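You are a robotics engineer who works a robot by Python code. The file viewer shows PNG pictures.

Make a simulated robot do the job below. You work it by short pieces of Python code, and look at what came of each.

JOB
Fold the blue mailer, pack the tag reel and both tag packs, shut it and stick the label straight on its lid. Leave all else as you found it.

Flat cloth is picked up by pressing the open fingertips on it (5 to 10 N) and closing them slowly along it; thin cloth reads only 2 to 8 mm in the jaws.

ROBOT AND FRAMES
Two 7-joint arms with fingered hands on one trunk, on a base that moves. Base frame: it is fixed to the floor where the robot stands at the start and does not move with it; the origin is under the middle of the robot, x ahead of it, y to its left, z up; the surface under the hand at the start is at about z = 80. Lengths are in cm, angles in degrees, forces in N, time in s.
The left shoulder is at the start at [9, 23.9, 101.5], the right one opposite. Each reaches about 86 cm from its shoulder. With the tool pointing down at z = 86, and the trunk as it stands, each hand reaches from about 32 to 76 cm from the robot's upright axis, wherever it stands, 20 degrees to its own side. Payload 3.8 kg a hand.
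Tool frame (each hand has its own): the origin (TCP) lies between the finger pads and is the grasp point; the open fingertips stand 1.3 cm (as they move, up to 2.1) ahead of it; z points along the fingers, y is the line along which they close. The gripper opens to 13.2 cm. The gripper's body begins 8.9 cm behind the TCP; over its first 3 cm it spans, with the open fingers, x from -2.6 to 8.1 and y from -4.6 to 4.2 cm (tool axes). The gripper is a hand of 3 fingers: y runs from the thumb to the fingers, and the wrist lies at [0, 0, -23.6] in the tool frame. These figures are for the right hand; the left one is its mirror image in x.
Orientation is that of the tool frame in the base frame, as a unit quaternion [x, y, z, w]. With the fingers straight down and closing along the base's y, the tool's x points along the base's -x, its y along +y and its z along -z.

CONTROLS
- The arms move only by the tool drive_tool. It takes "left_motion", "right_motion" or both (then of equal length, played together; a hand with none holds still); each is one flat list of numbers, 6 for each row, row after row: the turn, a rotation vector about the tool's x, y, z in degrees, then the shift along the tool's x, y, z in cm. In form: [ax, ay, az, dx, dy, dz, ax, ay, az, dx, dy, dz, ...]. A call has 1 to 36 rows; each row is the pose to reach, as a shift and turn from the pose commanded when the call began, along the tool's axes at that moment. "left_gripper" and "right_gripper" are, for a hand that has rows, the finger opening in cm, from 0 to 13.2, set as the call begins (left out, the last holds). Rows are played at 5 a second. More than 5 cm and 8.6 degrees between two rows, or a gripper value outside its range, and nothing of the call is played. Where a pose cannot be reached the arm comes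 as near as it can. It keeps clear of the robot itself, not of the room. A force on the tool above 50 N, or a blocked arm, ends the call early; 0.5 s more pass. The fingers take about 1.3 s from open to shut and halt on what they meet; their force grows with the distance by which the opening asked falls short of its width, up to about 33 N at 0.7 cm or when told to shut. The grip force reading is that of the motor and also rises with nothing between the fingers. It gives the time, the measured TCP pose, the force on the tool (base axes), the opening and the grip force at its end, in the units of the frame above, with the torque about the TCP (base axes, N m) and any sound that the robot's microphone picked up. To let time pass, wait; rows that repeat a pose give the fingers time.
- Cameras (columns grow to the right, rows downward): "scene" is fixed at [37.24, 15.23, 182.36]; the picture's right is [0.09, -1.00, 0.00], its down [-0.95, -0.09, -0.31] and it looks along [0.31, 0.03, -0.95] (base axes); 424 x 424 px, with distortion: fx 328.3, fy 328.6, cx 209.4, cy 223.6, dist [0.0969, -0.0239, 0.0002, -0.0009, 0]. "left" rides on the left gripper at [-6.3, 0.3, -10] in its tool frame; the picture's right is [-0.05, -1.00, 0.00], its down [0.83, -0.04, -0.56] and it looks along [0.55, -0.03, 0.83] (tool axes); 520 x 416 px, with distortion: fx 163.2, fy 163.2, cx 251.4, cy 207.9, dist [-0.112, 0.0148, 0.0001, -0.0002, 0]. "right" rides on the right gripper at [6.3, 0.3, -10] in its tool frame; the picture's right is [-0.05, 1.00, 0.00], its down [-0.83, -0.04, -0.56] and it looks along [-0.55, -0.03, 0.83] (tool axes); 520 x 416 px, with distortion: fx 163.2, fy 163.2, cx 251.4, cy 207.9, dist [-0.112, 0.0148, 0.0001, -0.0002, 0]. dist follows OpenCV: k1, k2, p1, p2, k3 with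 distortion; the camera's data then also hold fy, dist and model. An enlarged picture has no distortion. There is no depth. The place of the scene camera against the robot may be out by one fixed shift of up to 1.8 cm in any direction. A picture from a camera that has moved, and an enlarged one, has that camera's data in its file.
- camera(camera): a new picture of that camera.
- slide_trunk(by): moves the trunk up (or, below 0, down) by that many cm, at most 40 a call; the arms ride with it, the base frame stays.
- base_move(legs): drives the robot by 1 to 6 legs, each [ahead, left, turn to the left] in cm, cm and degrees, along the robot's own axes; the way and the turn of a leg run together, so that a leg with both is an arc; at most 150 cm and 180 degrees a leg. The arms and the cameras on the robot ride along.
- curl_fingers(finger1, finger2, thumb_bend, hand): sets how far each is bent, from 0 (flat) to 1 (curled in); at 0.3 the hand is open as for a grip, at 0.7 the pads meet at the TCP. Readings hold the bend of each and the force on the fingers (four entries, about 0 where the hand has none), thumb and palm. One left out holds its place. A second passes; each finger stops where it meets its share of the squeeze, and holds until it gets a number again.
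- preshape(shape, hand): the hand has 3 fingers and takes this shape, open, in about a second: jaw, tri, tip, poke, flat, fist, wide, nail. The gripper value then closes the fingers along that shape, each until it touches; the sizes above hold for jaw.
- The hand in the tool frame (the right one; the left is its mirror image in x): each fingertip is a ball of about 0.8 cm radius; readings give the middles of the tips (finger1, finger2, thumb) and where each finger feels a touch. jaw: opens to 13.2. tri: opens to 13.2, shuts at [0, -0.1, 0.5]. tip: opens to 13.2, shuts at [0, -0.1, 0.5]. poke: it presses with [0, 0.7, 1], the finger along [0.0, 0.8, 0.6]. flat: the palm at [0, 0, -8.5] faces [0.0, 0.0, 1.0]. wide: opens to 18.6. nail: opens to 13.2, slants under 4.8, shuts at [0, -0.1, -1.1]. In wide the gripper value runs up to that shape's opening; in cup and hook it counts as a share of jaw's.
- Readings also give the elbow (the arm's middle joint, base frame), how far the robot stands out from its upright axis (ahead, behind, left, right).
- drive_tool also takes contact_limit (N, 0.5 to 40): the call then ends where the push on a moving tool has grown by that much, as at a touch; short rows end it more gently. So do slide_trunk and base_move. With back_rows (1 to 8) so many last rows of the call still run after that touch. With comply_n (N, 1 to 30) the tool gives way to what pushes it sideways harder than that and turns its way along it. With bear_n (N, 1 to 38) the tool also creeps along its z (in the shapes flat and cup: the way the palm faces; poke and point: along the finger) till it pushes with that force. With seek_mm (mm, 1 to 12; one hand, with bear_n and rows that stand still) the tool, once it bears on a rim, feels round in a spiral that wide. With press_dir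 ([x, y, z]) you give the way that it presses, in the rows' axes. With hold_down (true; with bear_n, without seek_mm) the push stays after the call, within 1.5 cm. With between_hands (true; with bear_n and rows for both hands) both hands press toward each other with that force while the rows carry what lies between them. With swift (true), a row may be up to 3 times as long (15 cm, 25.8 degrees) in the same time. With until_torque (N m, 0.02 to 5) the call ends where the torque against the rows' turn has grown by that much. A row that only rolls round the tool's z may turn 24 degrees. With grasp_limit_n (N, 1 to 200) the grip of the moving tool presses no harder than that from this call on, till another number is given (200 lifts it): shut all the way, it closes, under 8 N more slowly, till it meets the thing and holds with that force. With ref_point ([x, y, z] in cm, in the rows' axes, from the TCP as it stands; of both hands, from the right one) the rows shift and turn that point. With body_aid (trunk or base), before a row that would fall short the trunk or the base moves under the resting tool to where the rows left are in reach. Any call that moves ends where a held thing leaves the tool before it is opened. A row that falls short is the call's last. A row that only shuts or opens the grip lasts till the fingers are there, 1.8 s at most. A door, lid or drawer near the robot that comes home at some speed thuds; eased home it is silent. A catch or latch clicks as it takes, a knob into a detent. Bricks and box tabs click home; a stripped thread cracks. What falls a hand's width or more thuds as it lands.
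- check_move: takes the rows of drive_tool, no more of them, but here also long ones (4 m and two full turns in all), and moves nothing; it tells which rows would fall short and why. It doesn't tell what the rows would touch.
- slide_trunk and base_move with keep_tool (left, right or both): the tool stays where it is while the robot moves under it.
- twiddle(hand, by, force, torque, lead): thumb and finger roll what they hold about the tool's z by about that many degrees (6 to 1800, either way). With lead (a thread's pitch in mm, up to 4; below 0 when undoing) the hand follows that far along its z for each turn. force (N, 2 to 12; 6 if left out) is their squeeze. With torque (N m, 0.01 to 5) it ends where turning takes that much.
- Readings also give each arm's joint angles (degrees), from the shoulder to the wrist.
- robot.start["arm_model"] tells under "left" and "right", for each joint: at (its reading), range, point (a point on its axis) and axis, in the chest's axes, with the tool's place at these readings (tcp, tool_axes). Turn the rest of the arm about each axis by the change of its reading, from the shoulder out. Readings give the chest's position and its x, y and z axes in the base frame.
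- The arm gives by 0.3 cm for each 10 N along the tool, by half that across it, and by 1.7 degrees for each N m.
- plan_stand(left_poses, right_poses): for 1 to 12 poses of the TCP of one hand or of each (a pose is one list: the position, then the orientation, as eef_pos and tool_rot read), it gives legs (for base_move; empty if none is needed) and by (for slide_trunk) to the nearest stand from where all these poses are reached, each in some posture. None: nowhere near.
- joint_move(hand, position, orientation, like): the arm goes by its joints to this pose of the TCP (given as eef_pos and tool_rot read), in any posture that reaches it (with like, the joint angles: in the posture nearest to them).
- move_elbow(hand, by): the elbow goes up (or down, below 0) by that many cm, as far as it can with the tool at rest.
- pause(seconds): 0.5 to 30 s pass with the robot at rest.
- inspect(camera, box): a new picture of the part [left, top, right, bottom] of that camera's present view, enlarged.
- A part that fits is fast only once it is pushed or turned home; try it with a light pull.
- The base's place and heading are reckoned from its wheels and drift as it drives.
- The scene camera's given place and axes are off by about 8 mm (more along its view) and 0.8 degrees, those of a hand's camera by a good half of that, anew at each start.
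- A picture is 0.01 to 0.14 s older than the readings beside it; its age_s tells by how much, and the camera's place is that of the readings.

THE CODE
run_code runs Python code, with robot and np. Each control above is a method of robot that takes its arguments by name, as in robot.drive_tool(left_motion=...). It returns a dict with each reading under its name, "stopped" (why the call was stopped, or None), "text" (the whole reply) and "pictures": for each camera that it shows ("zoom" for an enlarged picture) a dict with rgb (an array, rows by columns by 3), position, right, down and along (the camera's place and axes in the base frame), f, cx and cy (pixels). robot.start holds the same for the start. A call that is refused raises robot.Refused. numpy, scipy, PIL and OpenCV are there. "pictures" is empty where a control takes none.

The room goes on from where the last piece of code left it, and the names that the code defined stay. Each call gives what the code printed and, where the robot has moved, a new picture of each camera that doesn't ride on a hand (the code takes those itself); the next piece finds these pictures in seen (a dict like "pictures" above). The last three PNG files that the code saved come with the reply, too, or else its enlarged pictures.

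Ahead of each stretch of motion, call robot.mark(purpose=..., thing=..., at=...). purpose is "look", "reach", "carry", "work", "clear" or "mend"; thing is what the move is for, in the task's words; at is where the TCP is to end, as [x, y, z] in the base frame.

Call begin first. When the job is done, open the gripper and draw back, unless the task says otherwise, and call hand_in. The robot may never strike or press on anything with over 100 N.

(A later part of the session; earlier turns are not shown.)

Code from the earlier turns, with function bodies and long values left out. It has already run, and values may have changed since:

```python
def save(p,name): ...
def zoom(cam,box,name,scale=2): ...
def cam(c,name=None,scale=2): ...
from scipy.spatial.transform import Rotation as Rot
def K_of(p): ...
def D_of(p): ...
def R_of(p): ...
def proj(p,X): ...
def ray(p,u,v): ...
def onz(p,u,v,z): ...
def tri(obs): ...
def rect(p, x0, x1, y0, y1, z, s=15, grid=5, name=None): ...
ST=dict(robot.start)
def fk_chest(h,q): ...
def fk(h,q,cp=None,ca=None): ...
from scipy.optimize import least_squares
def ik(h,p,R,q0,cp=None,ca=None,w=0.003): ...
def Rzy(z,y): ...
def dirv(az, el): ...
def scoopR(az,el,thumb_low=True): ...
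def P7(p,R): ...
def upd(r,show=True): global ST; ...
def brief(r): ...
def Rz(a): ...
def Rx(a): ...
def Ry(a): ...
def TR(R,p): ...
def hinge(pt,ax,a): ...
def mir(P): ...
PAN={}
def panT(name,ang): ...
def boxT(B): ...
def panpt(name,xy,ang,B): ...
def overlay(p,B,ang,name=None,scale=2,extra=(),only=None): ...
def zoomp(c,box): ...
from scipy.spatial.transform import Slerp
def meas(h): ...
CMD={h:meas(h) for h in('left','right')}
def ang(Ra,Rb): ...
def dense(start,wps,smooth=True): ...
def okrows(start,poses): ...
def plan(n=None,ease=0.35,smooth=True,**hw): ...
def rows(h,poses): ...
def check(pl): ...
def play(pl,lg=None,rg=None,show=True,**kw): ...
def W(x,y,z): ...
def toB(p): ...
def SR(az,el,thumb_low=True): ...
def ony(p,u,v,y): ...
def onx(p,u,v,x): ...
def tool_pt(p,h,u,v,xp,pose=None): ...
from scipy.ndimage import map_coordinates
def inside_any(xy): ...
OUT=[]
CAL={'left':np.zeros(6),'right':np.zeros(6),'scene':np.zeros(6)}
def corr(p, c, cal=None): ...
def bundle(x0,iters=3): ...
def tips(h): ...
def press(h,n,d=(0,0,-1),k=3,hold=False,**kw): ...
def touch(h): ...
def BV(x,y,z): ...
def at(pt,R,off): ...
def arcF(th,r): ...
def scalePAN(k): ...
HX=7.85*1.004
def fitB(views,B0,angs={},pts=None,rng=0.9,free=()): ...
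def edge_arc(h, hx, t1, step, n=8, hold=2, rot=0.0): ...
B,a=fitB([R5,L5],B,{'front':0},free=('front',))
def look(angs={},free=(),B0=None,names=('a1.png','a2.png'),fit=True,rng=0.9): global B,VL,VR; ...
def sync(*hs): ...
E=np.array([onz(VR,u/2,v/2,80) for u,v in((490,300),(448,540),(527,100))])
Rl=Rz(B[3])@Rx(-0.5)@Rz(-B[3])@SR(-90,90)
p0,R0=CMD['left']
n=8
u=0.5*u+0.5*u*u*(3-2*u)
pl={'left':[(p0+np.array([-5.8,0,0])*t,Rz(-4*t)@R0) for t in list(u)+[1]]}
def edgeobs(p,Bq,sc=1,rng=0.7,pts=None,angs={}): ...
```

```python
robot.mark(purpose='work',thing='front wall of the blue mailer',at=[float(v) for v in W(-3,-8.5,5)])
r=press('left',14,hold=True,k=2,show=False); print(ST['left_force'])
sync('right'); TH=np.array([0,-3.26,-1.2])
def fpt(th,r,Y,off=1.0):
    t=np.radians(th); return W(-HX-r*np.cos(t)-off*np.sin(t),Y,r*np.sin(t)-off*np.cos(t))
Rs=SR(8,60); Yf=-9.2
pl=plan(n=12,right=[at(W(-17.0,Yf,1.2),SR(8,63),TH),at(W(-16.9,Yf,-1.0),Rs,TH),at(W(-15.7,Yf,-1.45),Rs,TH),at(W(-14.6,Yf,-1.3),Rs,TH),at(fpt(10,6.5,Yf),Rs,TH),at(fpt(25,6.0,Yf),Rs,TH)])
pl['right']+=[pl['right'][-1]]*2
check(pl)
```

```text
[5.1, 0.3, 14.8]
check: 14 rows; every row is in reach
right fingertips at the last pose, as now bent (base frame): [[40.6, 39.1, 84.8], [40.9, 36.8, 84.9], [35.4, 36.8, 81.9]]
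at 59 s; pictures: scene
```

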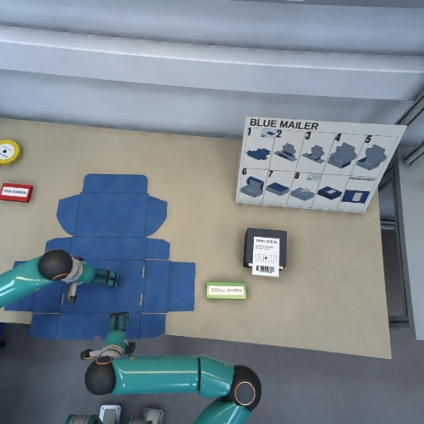

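```python
pl=plan(n=14,right=[at(W(-17.1,Yf,1.2),SR(8,63),TH),at(W(-17.0,Yf,-1.1),Rs,TH),at(W(-15.8,Yf,-1.6),Rs,TH),at(W(-14.65,Yf,-1.4),Rs,TH),at(fpt(10,6.5,Yf),Rs,TH),at(fpt(25,6.0,Yf),Rs,TH)])
pl['right']+=[pl['right'][-1]]*2
print(np.array([toB(p+R@TH) for p,R in pl['right']])[:,[0,2]].T)
r=play(pl); print(ST['right_mean force'],tips('right'))
a=look({'front':25},free=('front',))
```

```text
[[-16.75 -16.89 -17.02 -17.09 -17.09 -17.06 -16.98 -16.08 -15.04 -14.59
  -14.51 -14.35 -14.06 -13.74 -13.74 -13.74]
 [  2.98   2.65   2.18   1.58   0.84  -0.29  -1.16  -1.57  -1.53  -1.19
   -0.25   0.52   1.13   1.63   1.63   1.63]]
t=63.1 stop=None
 l p=[49.89, 50.63, 81.59] F=[5.0, -0.1, 14.8] T=[0.19, 0.0, 0.16] w=13.06 g=0.0 ff=[3.5, 2.4, 0.1, 0.0, 8.2, 0.0] q=[115, 38, -67, 72, -94, 96, 150]
 r p=[38.47, 37.51, 82.27] F=[-5.6, -1.9, -4.5] T=[0.02, -0.14, 0.03] w=4.73 g=0.2 ff=[0.1, 0.0, 0.1, 0.0, 5.6, 0.1] q=[99, 62, -59, 134, 59, -92, 80]
  >left_touch: [[-1.29, 7.63, 1.11], [1.05, 7.43, 1.19], [-0.16, -7.77, 1.11]]
  >right_touch: [-, -, [-0.08, -2.85, -1.59]]
   right err [-0.18  0.06 -0.2 ] 0.1
[-4.66, -1.43, -4.29] [[ -8.49  -7.16   4.47]
 [ -8.33  -9.56   4.46]
 [-13.96  -9.11   1.38]]
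fit [52, 28] [48.44 46.66 80.25  4.55] {'front': 20.5} rms 0.078
at 63 s; pictures: scene, a1.png, a2.png
```

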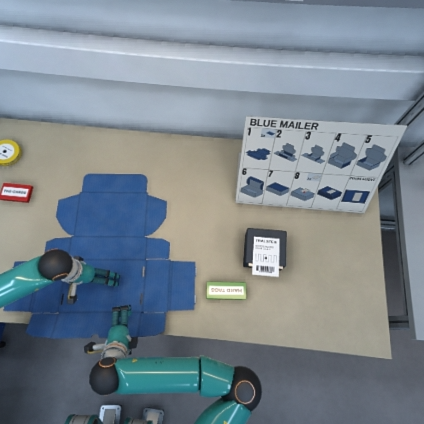

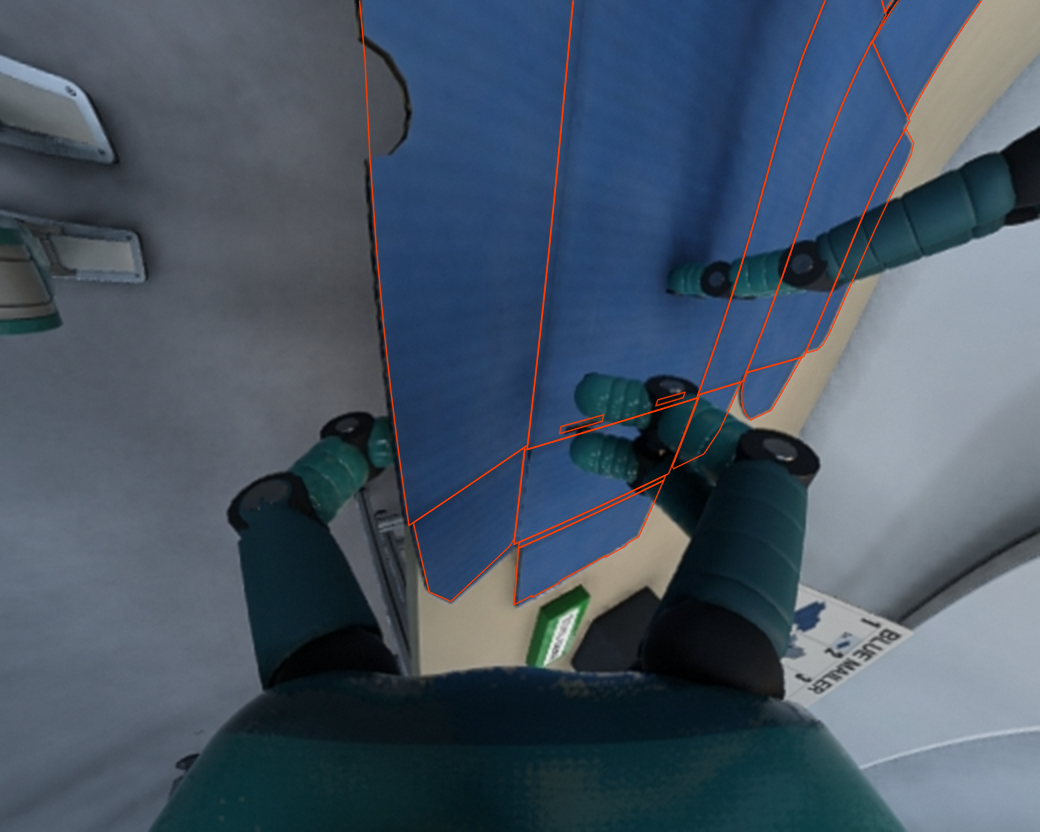

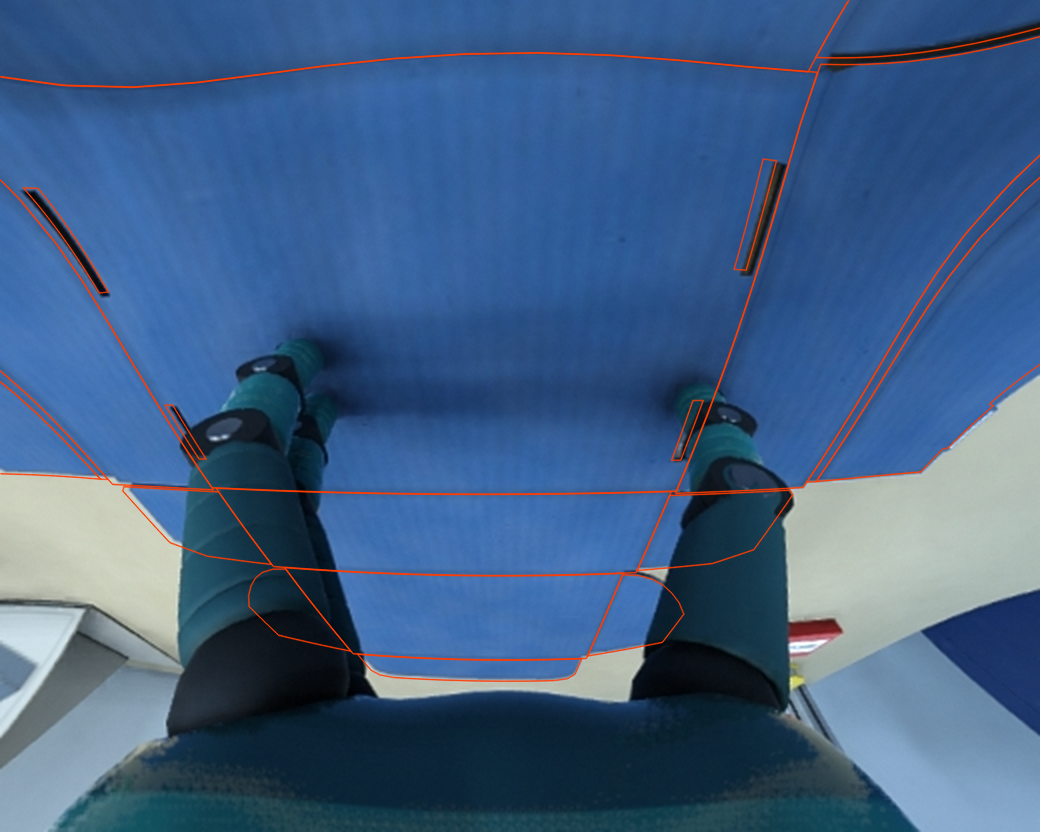

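```python
r=press('left',26,hold=True,k=3,show=False); print(ST['left_force'])
ps=[at(fpt(t,6.1,Yf),SR(8,60+max(0,t-40)*0.15),TH) for t in(29,36,44,52,60,68,76,84,92,100,107,112,115,115,115)]
r=play({'right':ps}); print(ST['right_mean force'],tips('right'))
a=look({'front':112},free=('front',))
```

```text
[3.8, 0.1, 23.7]
t=67.4 stop=None
 l p=[49.89, 50.43, 81.26] F=[3.8, -0.3, 25.1] T=[0.34, -0.02, 0.1] w=13.15 g=0.1 ff=[4.6, 6.0, 0.0, 0.0, 14.8, 0.0] q=[115, 38, -67, 72, -94, 95, 150]
 r p=[46.2, 37.83, 86.29] F=[-4.0, 0.4, -0.1] T=[0.04, 0.05, -0.03] w=4.33 g=0.0 ff=[0.1, 0.0, 0.0, 0.1, 3.4, 0.0] q=[108, 56, -57, 108, 76, -93, 61]
  >left_touch: [[-1.27, 7.51, 1.15], [1.15, 7.48, 1.07], [-0.09, -7.85, 0.96]]
  >right_touch: [-, -, [-0.47, -2.61, -0.2]]
   right err [-0.17  0.08  0.18] 0.3
[-3.4, -0.51, 0.19] [[-0.47 -7.08  8.02]
 [-0.32 -9.49  8.04]
 [-6.19 -9.02  6.06]]
fit [30, 37] [48.45 46.69 80.25  4.83] {'front': 116.2} rms 0.08
at 67 s; pictures: scene, a1.png, a2.png
```

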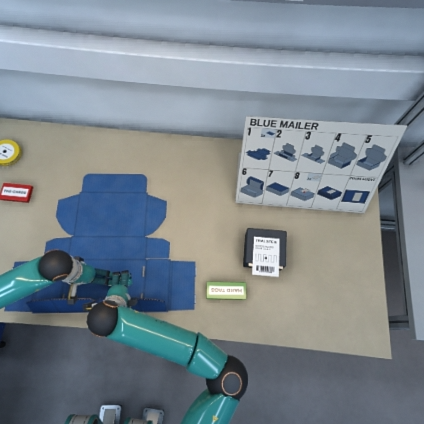

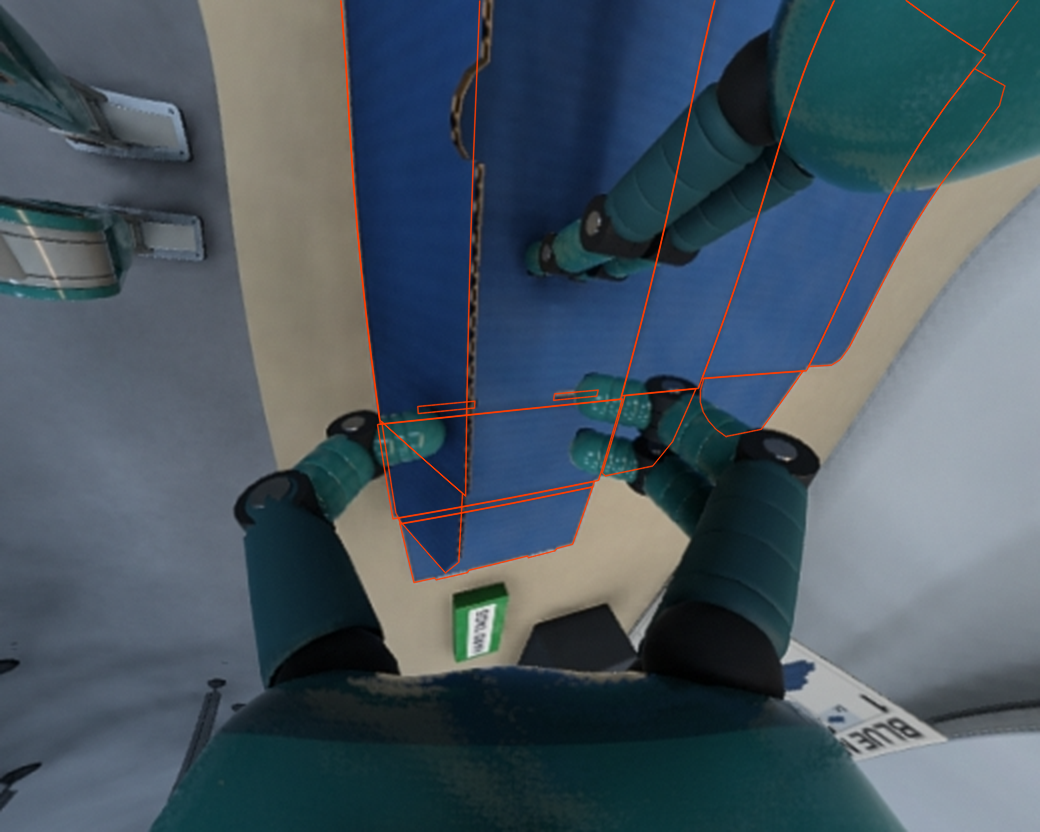

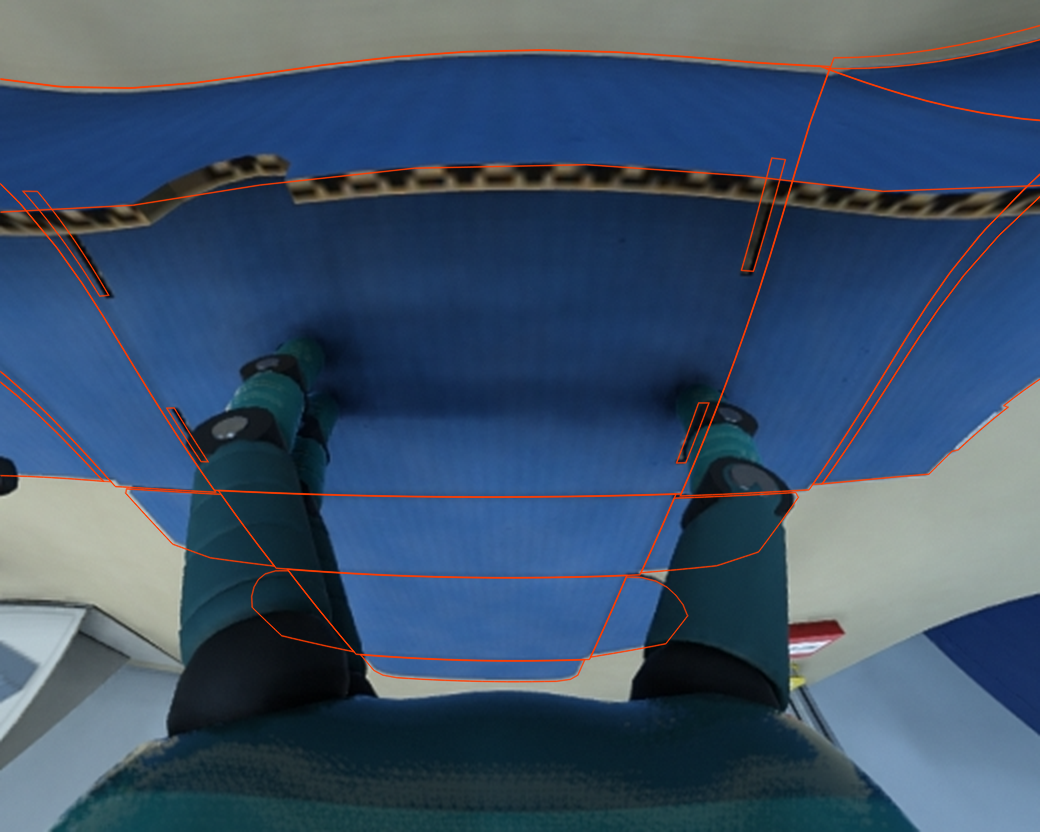

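```python
ps=[at(fpt(t,6.1,Yf),SR(8,71.25),TH) for t in(111,103,94,86,80,80,80)]
r=play({'right':ps}); print(ST['right_mean force'],tips('right'))
a=look({'front':88},free=('front',),rng=1.2)
```

```text
t=70.0 stop=None
 l p=[49.87, 50.62, 81.53] F=[3.0, 0.4, 25.2] T=[0.35, 0.0, 0.08] w=13.21 g=0.1 ff=[7.4, 3.4, 0.0, 0.1, 14.8, 0.1] q=[114, 38, -67, 72, -94, 95, 150]
 r p=[42.78, 37.57, 85.84] F=[-0.9, -0.3, 1.1] T=[-0.01, 0.05, -0.04] w=4.71 g=0.1 ff=[0.0, 0.1, 0.1, 0.0, 1.6, 0.0] q=[107, 59, -57, 116, 76, -93, 66]
  >left_touch: [[-1.26, 7.58, 1.15], [1.12, 7.4, 1.03], [-0.12, -7.7, 1.06]]
  >right_touch: [-, -, [-0.14, -2.47, -0.88]]
   right err [ 0.06  0.11 -0.16] 0.4
[-1.2, -0.05, 0.33] [[-3.95 -7.09  7.57]
 [-3.81 -9.49  7.59]
 [-9.79 -9.03  5.45]]
fit [23, 32] [48.29 46.69 80.25  4.77] {'front': 86.9} rms 0.046
at 70 s; pictures: scene, a1.png, a2.png
```

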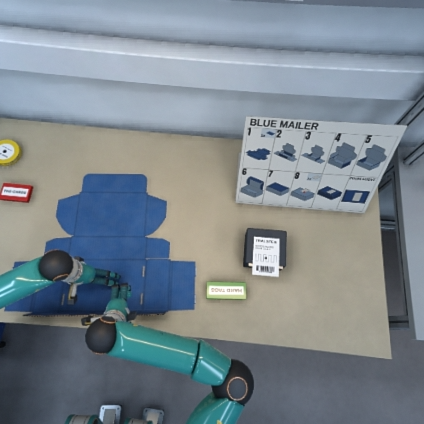

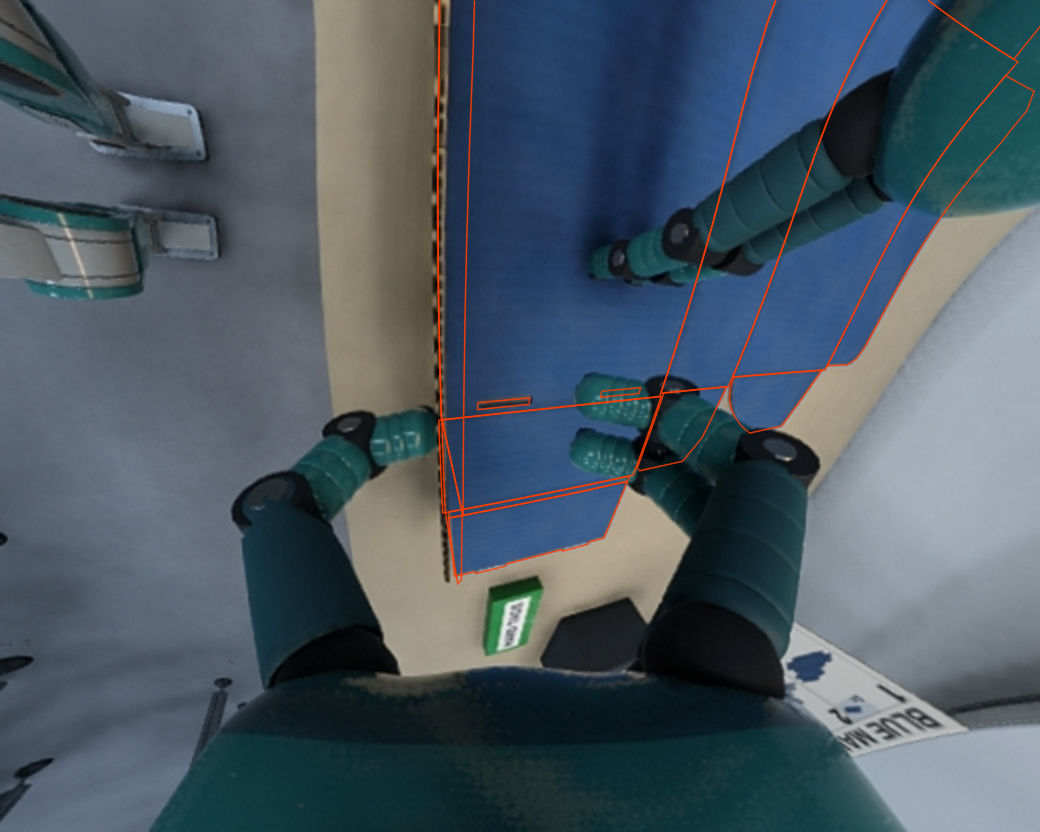

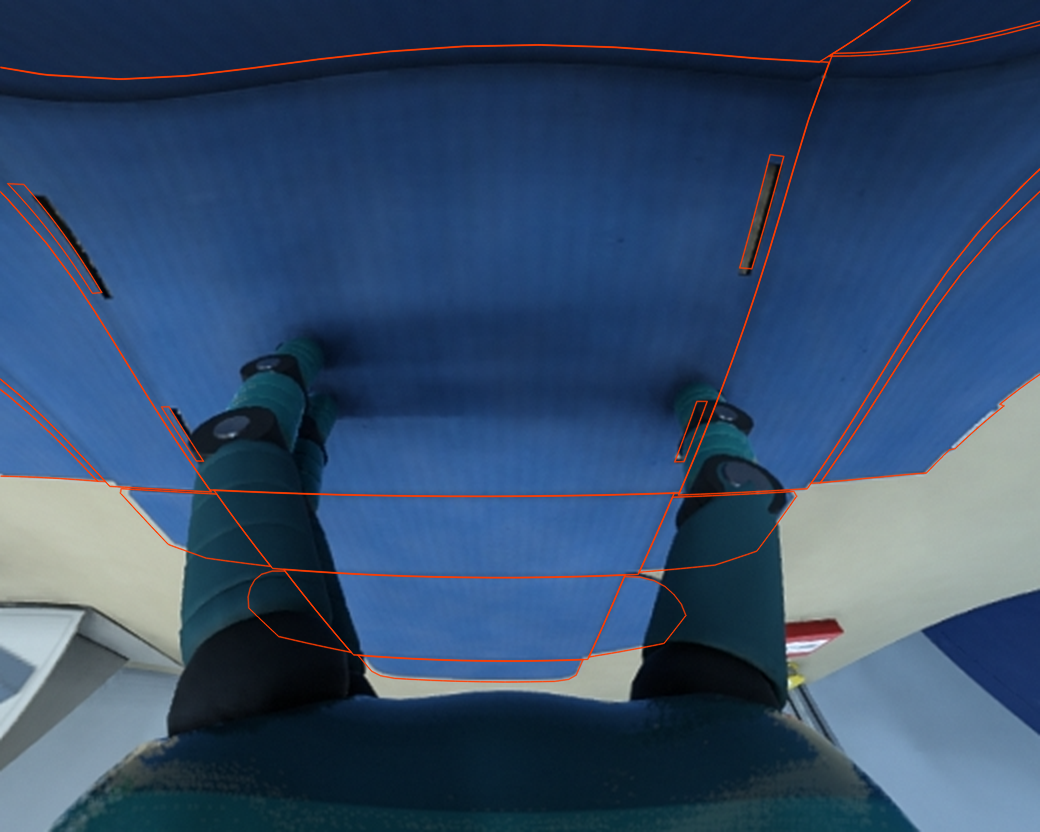

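```python
# simple sphere model of a hand for clearance checks
def hand_pts(h,pose,tipsT=None,shape=None):
    p,R=pose; sx=1 if h=='right' else -1
    t=np.array(tipsT if tipsT is not None else ST[h+'_fingertips'],float); S=[]
    nail=t[2][2]<-0.5
    for i in range(3):
        s=1 if i<2 else -1; tp=t[i]; w=abs(tp[1])
        if nail: dip=tp+[0,s*2.0,-0.55]; pip=dip+[0,s*1.3,-2.95]
        else:
            u=(w-0.85)/6.6; dy=(1.65 if i<2 else 1.25)*(1-u)+(-0.6 if i<2 else -0.9)*u
            dip=tp+[0,s*dy,-np.sqrt(2.3**2-dy**2)]; py=(4.0*(1-u)+5.7*u+2.2*u*(1-u)) if i<2 else (4.5*(1-u)+5.7*u+3.5*u*(1-u)); pip=np.array([tp[0],s*py,-4.5])
        root=np.array([tp[0],s*3.2,-9.5])
        for a,b,r in((tp,dip,.9),(dip,pip,1.0),(pip,root,1.15)):
            for u in np.linspace(0,1,4): S.append((a+(b-a)*u,r))
    for y in(-1.9,0,1.9):
        for z in(-11.3,-13.5): S.append((np.array([0,y,z]),2.8))
    for z in(-16,-19): S.append((np.array([0,0,z]),4.3))
    S.append((np.array([0,0,-23.6]),6.0))
    S.append((np.array([sx*6.9,0.3,-11]),1.9)); S.append((np.array([sx*6,0.3,-13.5]),1.2)); S.append((np.array([sx*4.5,0.3,-15.5]),1.2))
    C=np.array([s[0] for s in S])@R.T+p
    return C,np.array([s[1] for s in S])
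def gap(pl_,pr_,tl=None,tr=None):
    A,ra=hand_pts('left',pl_,tl); C,rc=hand_pts('right',pr_,tr)
    D=np.linalg.norm(A[:,None]-C[None],axis=2)-ra[:,None]-rc[None]; i,j=np.unravel_index(D.argmin(),D.shape); return round(float(D.min()),1),int(i),int(j)
def RB(R): return Rz(B[3])@R@Rz(-B[3])
print(gap(meas('left'),at(fpt(115,6.1,Yf),SR(8,71.25),TH)))
for roll in(0,10,18):
  for t in(130,145,155,165):
    print(roll,t,gap(meas('left'),at(fpt(t,5.9,-10),RB(Rx(roll))@SR(5,75),TH)))
```

```text
(3.7, 8, 0)
0 130 (3.3, 42, 45)
0 145 (2.4, 41, 45)
0 155 (2.0, 41, 45)
0 165 (1.6, 40, 45)
10 130 (4.7, 42, 45)
10 145 (3.8, 41, 45)
10 155 (3.4, 41, 45)
10 165 (3.2, 41, 45)
18 130 (5.1, 20, 0)
18 145 (4.6, 17, 0)
18 155 (4.3, 16, 0)
18 165 (4.1, 16, 0)
at 70 s; pictures: none, as the robot has not moved
```

```python
Ro=RB(Rx(10))@SR(5,75); R0=CMD['right'][1]; sl=Slerp([0,1],Rot.from_matrix([R0,Ro]))
ts=(85,95,107,119,130,139,145,149,149,149)
ps=[at(fpt(t,6.0,-9.2-0.6*min(1,i/3)),sl(min(1,(i+1)/4)).as_matrix(),TH) for i,t in enumerate(ts)]
r=play({'right':ps}); print(ST['right_mean force'],tips('right'))
VR=corr(cam('right'),'right'); overlay(VR,B,{'front':150},'a3.png')
ps=[at(fpt(t,6.0,-9.8),Ro,TH) for t in(144,134,122,110,99,90,84,82,82,82)]
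r=play({'right':ps}); print(ST['right_mean force'],tips('right'))
a=look({'front':88},free=('front',),rng=1.2)
```

```text
t=72.5 stop=None
 l p=[49.89, 50.61, 81.3] F=[7.6, 0.1, 26.4] T=[0.51, -0.01, 0.35] w=13.07 g=0.1 ff=[4.7, 5.3, 0.0, 0.0, 15.8, 0.0] q=[114, 38, -67, 72, -94, 95, 151]
 r p=[48.84, 37.36, 84.45] F=[-14.1, -3.4, 8.5] T=[-0.12, 0.33, -0.02] w=4.69 g=0.1 ff=[0.1, 0.1, 0.1, 0.1, 15.5, 0.0] q=[103, 57, -54, 99, 80, -86, 54]
  >left_touch: [[-1.27, 7.59, 1.1], [0.95, 7.62, 1.11], [-0.08, -8.01, 1.03]]
  >right_touch: [-, -, [-0.54, -2.66, -0.35]]
   right err [-0.43  0.07  0.51] 0.6
[-13.65, -3.45, 10.22] [[  2.46  -8.23   6.18]
 [  2.49 -10.61   5.81]
 [ -3.67  -9.72   4.42]]
t=74.7 stop=None
 l p=[49.89, 50.65, 81.31] F=[3.4, 0.9, 24.8] T=[0.4, -0.03, 0.36] w=13.14 g=0.1 ff=[4.6, 5.6, 0.0, 0.0, 14.8, 0.0] q=[115, 38, -67, 72, -94, 95, 151]
 r p=[42.82, 36.9, 85.92] F=[-0.5, -0.6, -0.6] T=[0.01, 0.02, -0.03] w=4.72 g=0.0 ff=[0.0, 0.1, 0.0, 0.0, 0.1, 0.0] q=[102, 63, -53, 114, 82, -87, 64]
  >left_touch: [[-1.2, 7.61, 1.17], [1.08, 7.63, 1.16], [-0.16, -7.83, 1.0]]
   right err [-0.02  0.15  0.13] 0.4
[-0.07, -0.12, 0.3] [[ -3.61  -8.19   7.69]
 [ -3.57 -10.57   7.32]
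 [ -9.73  -9.61   5.97]]
fit [55, 45] [48.8  46.85 80.25  6.37] {'front': 80.6} rms 0.053
at 75 s; pictures: scene, a3.png, a1.png, a2.png
```

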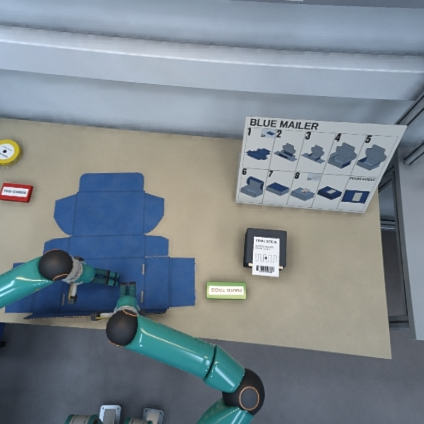

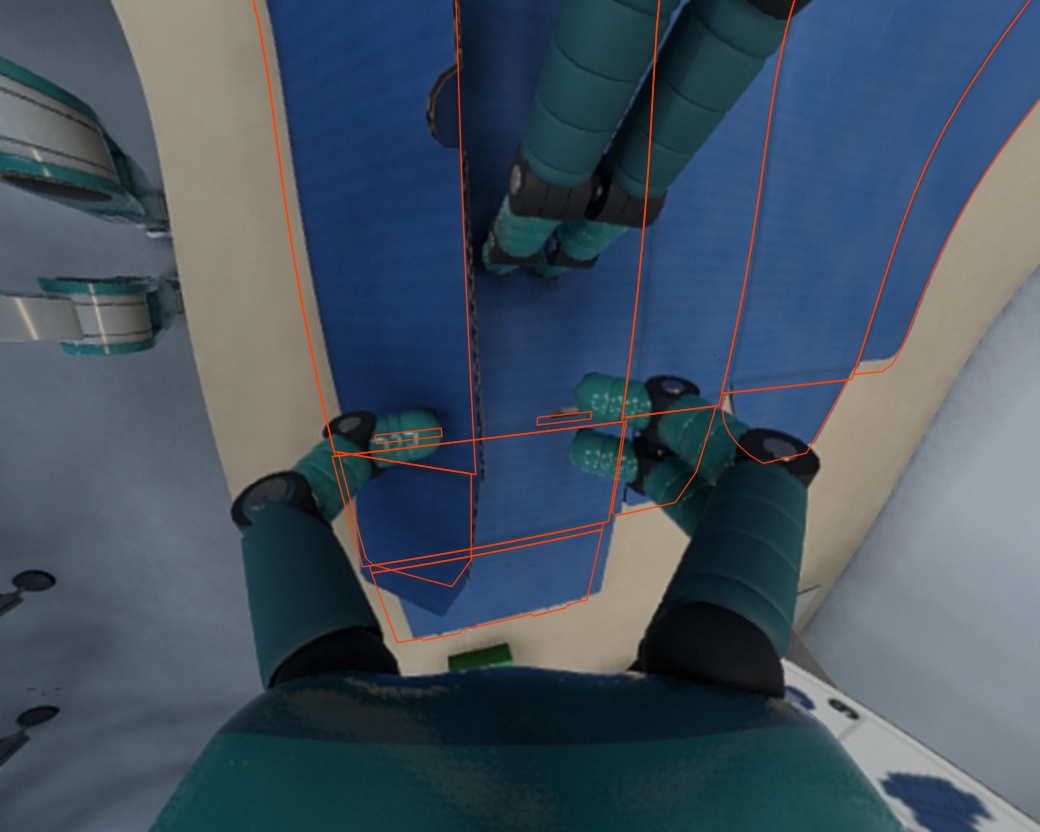

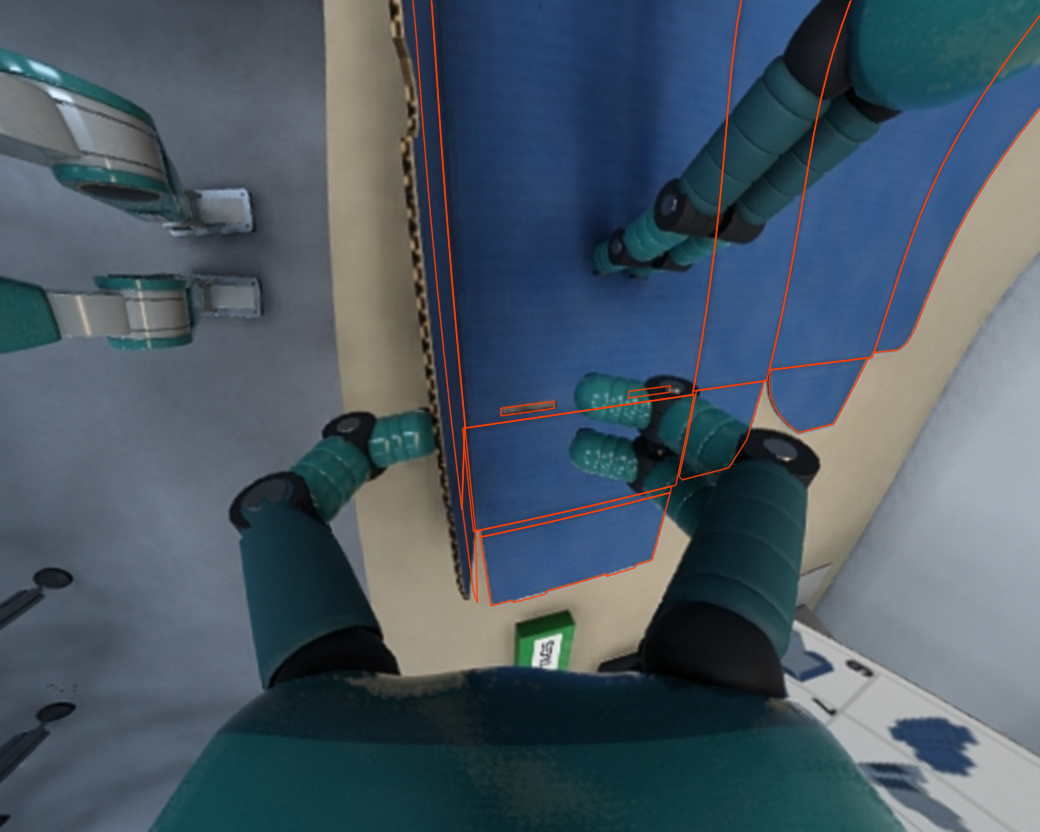

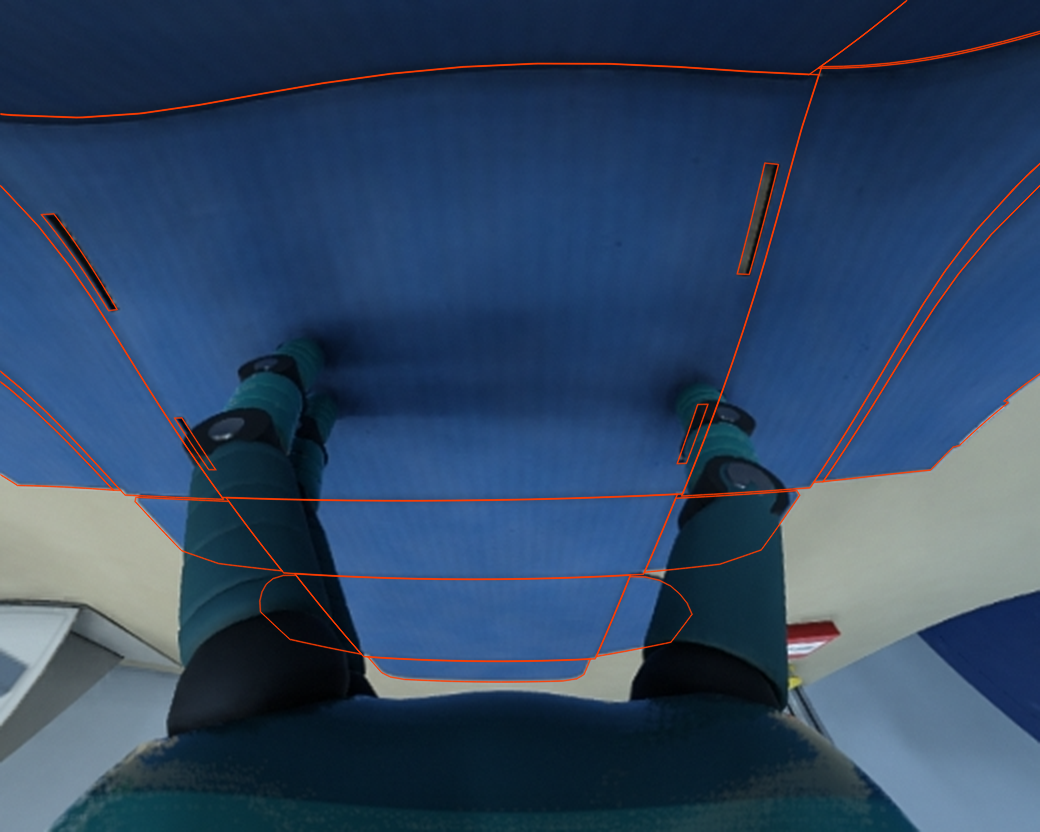

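```python
def pan_angle(p,uv,name,xy_a,xy_b,angs,lo=-30,hi=185,z=0):
    # angle of panel `name` at which its edge a-b passes through pixel uv
    d=ray(p,*uv); best=[]
    for t in np.arange(lo,hi,0.25):
        a=dict(angs); a[name]=t; A=panpt(name,(*xy_a,z),a,B); C=panpt(name,(*xy_b,z),a,B); n=np.cross(C-A,d); n/=np.linalg.norm(n)
        best.append((abs((A-p['position'])@n),t))
    return min(best)[1]
for uv in((419/2,290/2),(448/2,500/2),(396/2,20/2)): print(pan_angle(VR,uv,'front',(-15.31,-12),(-15.31,12),{},40,120,z=-0.12))
ANG={'front':76}
NP=np.array([0,-0.1,-1.1])
sync('left')
pp=panpt('front',(-HX-5.2,3,-0.1),ANG,B); Rp=SR(0,76)
p0,R0=CMD['left']
pl=plan(n=12,left=[(p0+[0,0.5,5.5],R0),(W(5,14,13),SR(-90,75)),(W(9,22,14),SR(-80,60))],right=[at(panpt('front',(-HX-5.6,-9,-0.1),ANG,B),RB(Rx(7))@SR(2,75),NP),at(panpt('front',(-HX-5.5,-4,-0.1),ANG,B),Rp,NP),at(pp,Rp,NP)])
print([gap(a,b)[0] for a,b in zip(pl['left'],pl['right'])]); check(pl)
```

```text
78.0
78.5
78.25
[4.9, 4.6, 4.3, 4.5, 5.2, 6.9, 9.0, 10.7, 12.3, 13.8, 15.2, 16.3]
check: 12 rows; every row is in reach
left fingertips at the last pose, as now bent (base frame): [[56.3, 63.0, 95.9], [58.6, 63.6, 95.8], [53.8, 75.8, 88.4]]
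right fingertips at the last pose, as now bent (base frame): [[42.3, 50.4, 85.9], [42.4, 48.0, 86.0], [36.2, 48.5, 84.5]]
at 75 s; pictures: scene
```

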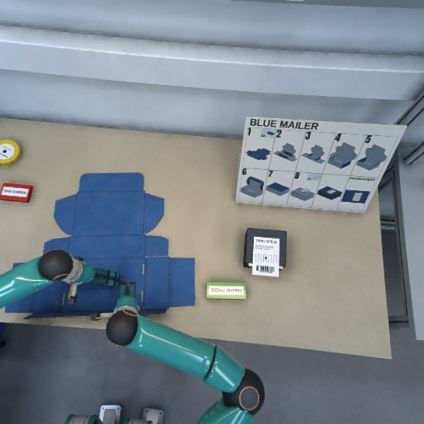

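```python
robot.mark(purpose='reach',thing='back wall and lid of the blue mailer',at=[float(v) for v in W(24,22,6)])
r=play(pl); sync('left')
r=upd(robot.base_move(legs=[[11.7,0,0]],keep_tool='right')); sync(); print(ST['robot x, y, heading'])
ANG=look(ANG,free=('front',))
print(tips('right'))
```

```text
t=78.2 stop=None
 l p=[55.6, 69.77, 92.56] F=[0.3, -0.1, 0.1] T=[-0.03, -0.02, 0.02] w=13.13 g=0.0 ff=[0.0, 0.1, 0.1, 0.1, 0.0, 0.0] q=[105, 66, -47, 68, -75, 90, 134]
 r p=[39.49, 48.96, 84.17] F=[0.2, -0.6, -0.3] T=[0.01, -0.01, -0.02] w=4.72 g=0.1 ff=[0.0, 0.0, 0.0, 0.0, 0.0, 0.0] q=[114, 38, -63, 106, 76, -99, 83]
   left err [ 0.3   0.05 -1.69] 1.1
   right err [-0.15  0.11 -0.06] 0.2
t=81.2 stop=None
 l p=[67.4, 69.6, 92.53] F=[0.3, -0.1, 0.1] T=[0.0, 0.02, 0.0] w=13.13 g=0.1 ff=[0.0, 0.0, 0.1, 0.0, 0.1, 0.0] q=[105, 66, -47, 68, -75, 89, 134]
 r p=[39.77, 48.89, 84.19] F=[0.6, 0.0, -0.2] T=[0.06, 0.03, -0.01] w=4.72 g=0.0 ff=[0.1, 0.0, 0.0, 0.0, 0.1, 0.1] q=[113, 35, -63, 126, 80, -105, 106]
[1.99, 47.22, -0.2]
fit [29, 78] [48.68 46.86 80.25  6.28] {'front': 77.3} rms 0.041
[[ -5.82   4.19   5.68]
 [ -5.99   1.79   5.72]
 [-12.1    3.06   4.36]]
at 81 s; pictures: scene, a1.png, a2.png
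```

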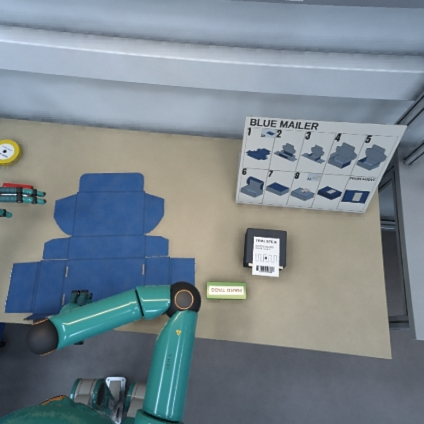

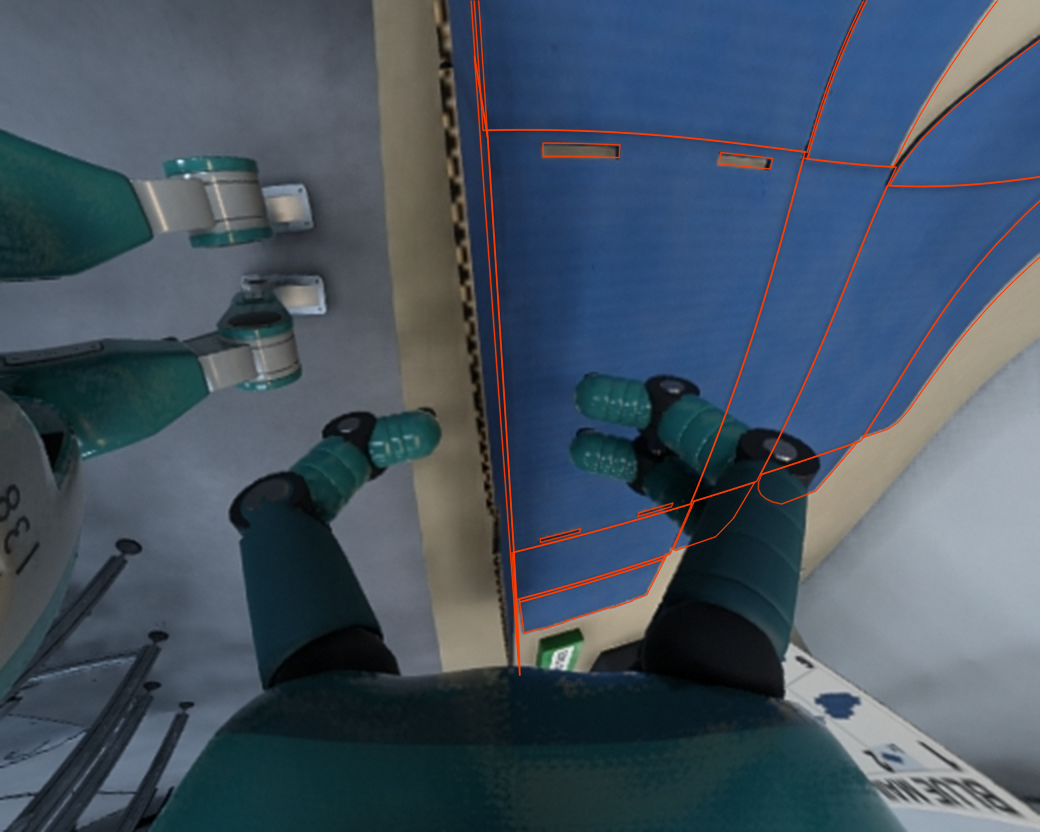

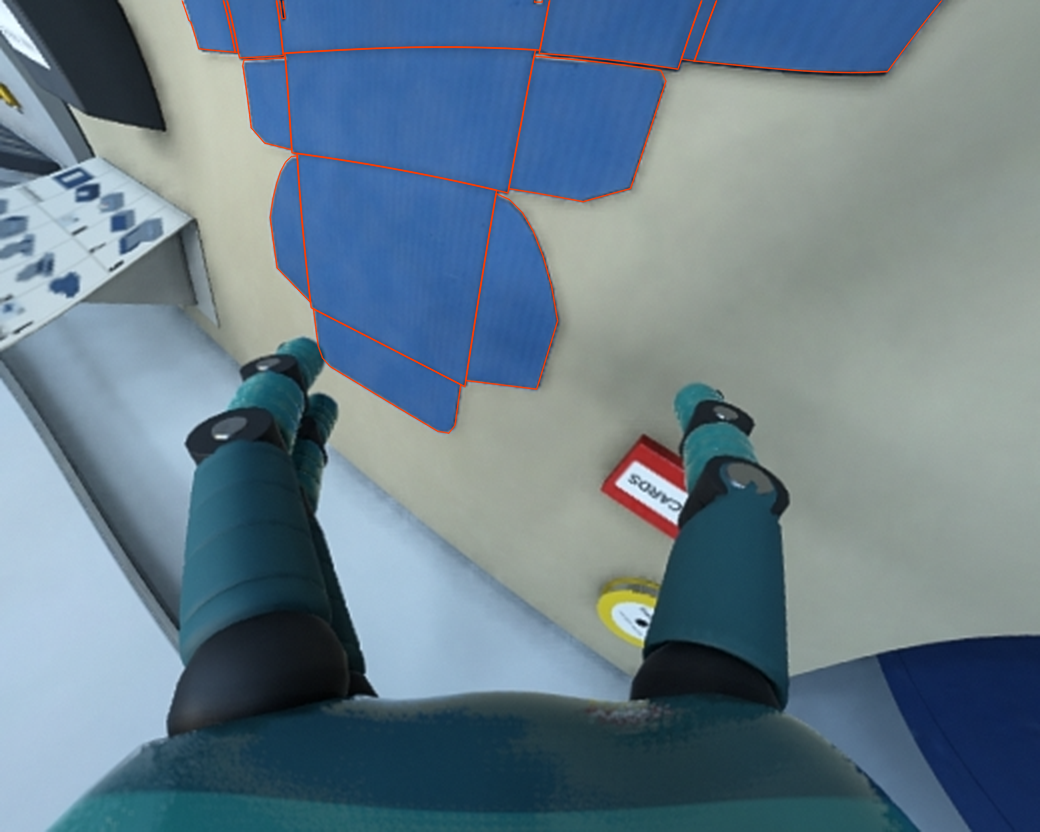

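```python
for uv in((465/2,290/2),(490/2,500/2),(443/2,20/2)): print(pan_angle(VR,uv,'front',(-15.31,-12),(-15.31,12),{},40,120,z=-0.12))
ZLred=corr(zoom('left',[280,200,380,330],'a1.png'),'left')
ZSred=zoom('scene',[0,130,75,205],'a2.png')
# calibrate the scene camera on the blank (rotation + shift), using the outline
SZ=zoomp('scene',[0,160,210,340])
def calscene(views):
    x=CAL['scene'].copy()
    for it in range(4):
        obs=[edgeobs(corr(p,'scene',{'scene':x}),Bq,1,1.6 if it<2 else 0.6,[o for o in OUT if o[0] not in('front','feL','feR')] if a else None,a) for p,Bq,a in views]
        def f(x):
            res=[x[:3]/0.9,x[3:]/0.6]
            for (p,Bq,a),ob in zip(views,obs):
                q=corr(p,'scene',{'scene':x}); T=boxT(Bq)
                for k,xy,n,uv in ob:
                    X=onz(q,*uv,Bq[2]); res.append([(X-(T[:3,:2]@xy+T[:3,3]))@(T[:3,:2]@n)/0.15])
            return np.concatenate(res)
        s=least_squares(f,x,loss='soft_l1'); x=s.x; print([len(o) for o in obs],x,np.sqrt(np.mean(s.fun[6:]**2))*0.15)
    return x
CAL['scene']=calscene([(SZ,B,{'front':72})])
overlay(corr(SZ,'scene'),B,{'front':72},'a3.png')
```

```text
74.25
74.5
74.75
[74] [ 0.97 -0.75 -0.65 -0.17  0.43  0.32] 0.17784903700023394
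[157] [ 1.86 -0.94 -0.54 -0.3   0.13  0.43] 0.03779572942565734
[163] [ 1.9  -0.96 -0.52 -0.31  0.11  0.42] 0.03650273773232198
[163] [ 1.9  -0.96 -0.52 -0.31  0.11  0.42] 0.036498100785404976
at 81 s; pictures: a1.png, a2.png, a3.png
```

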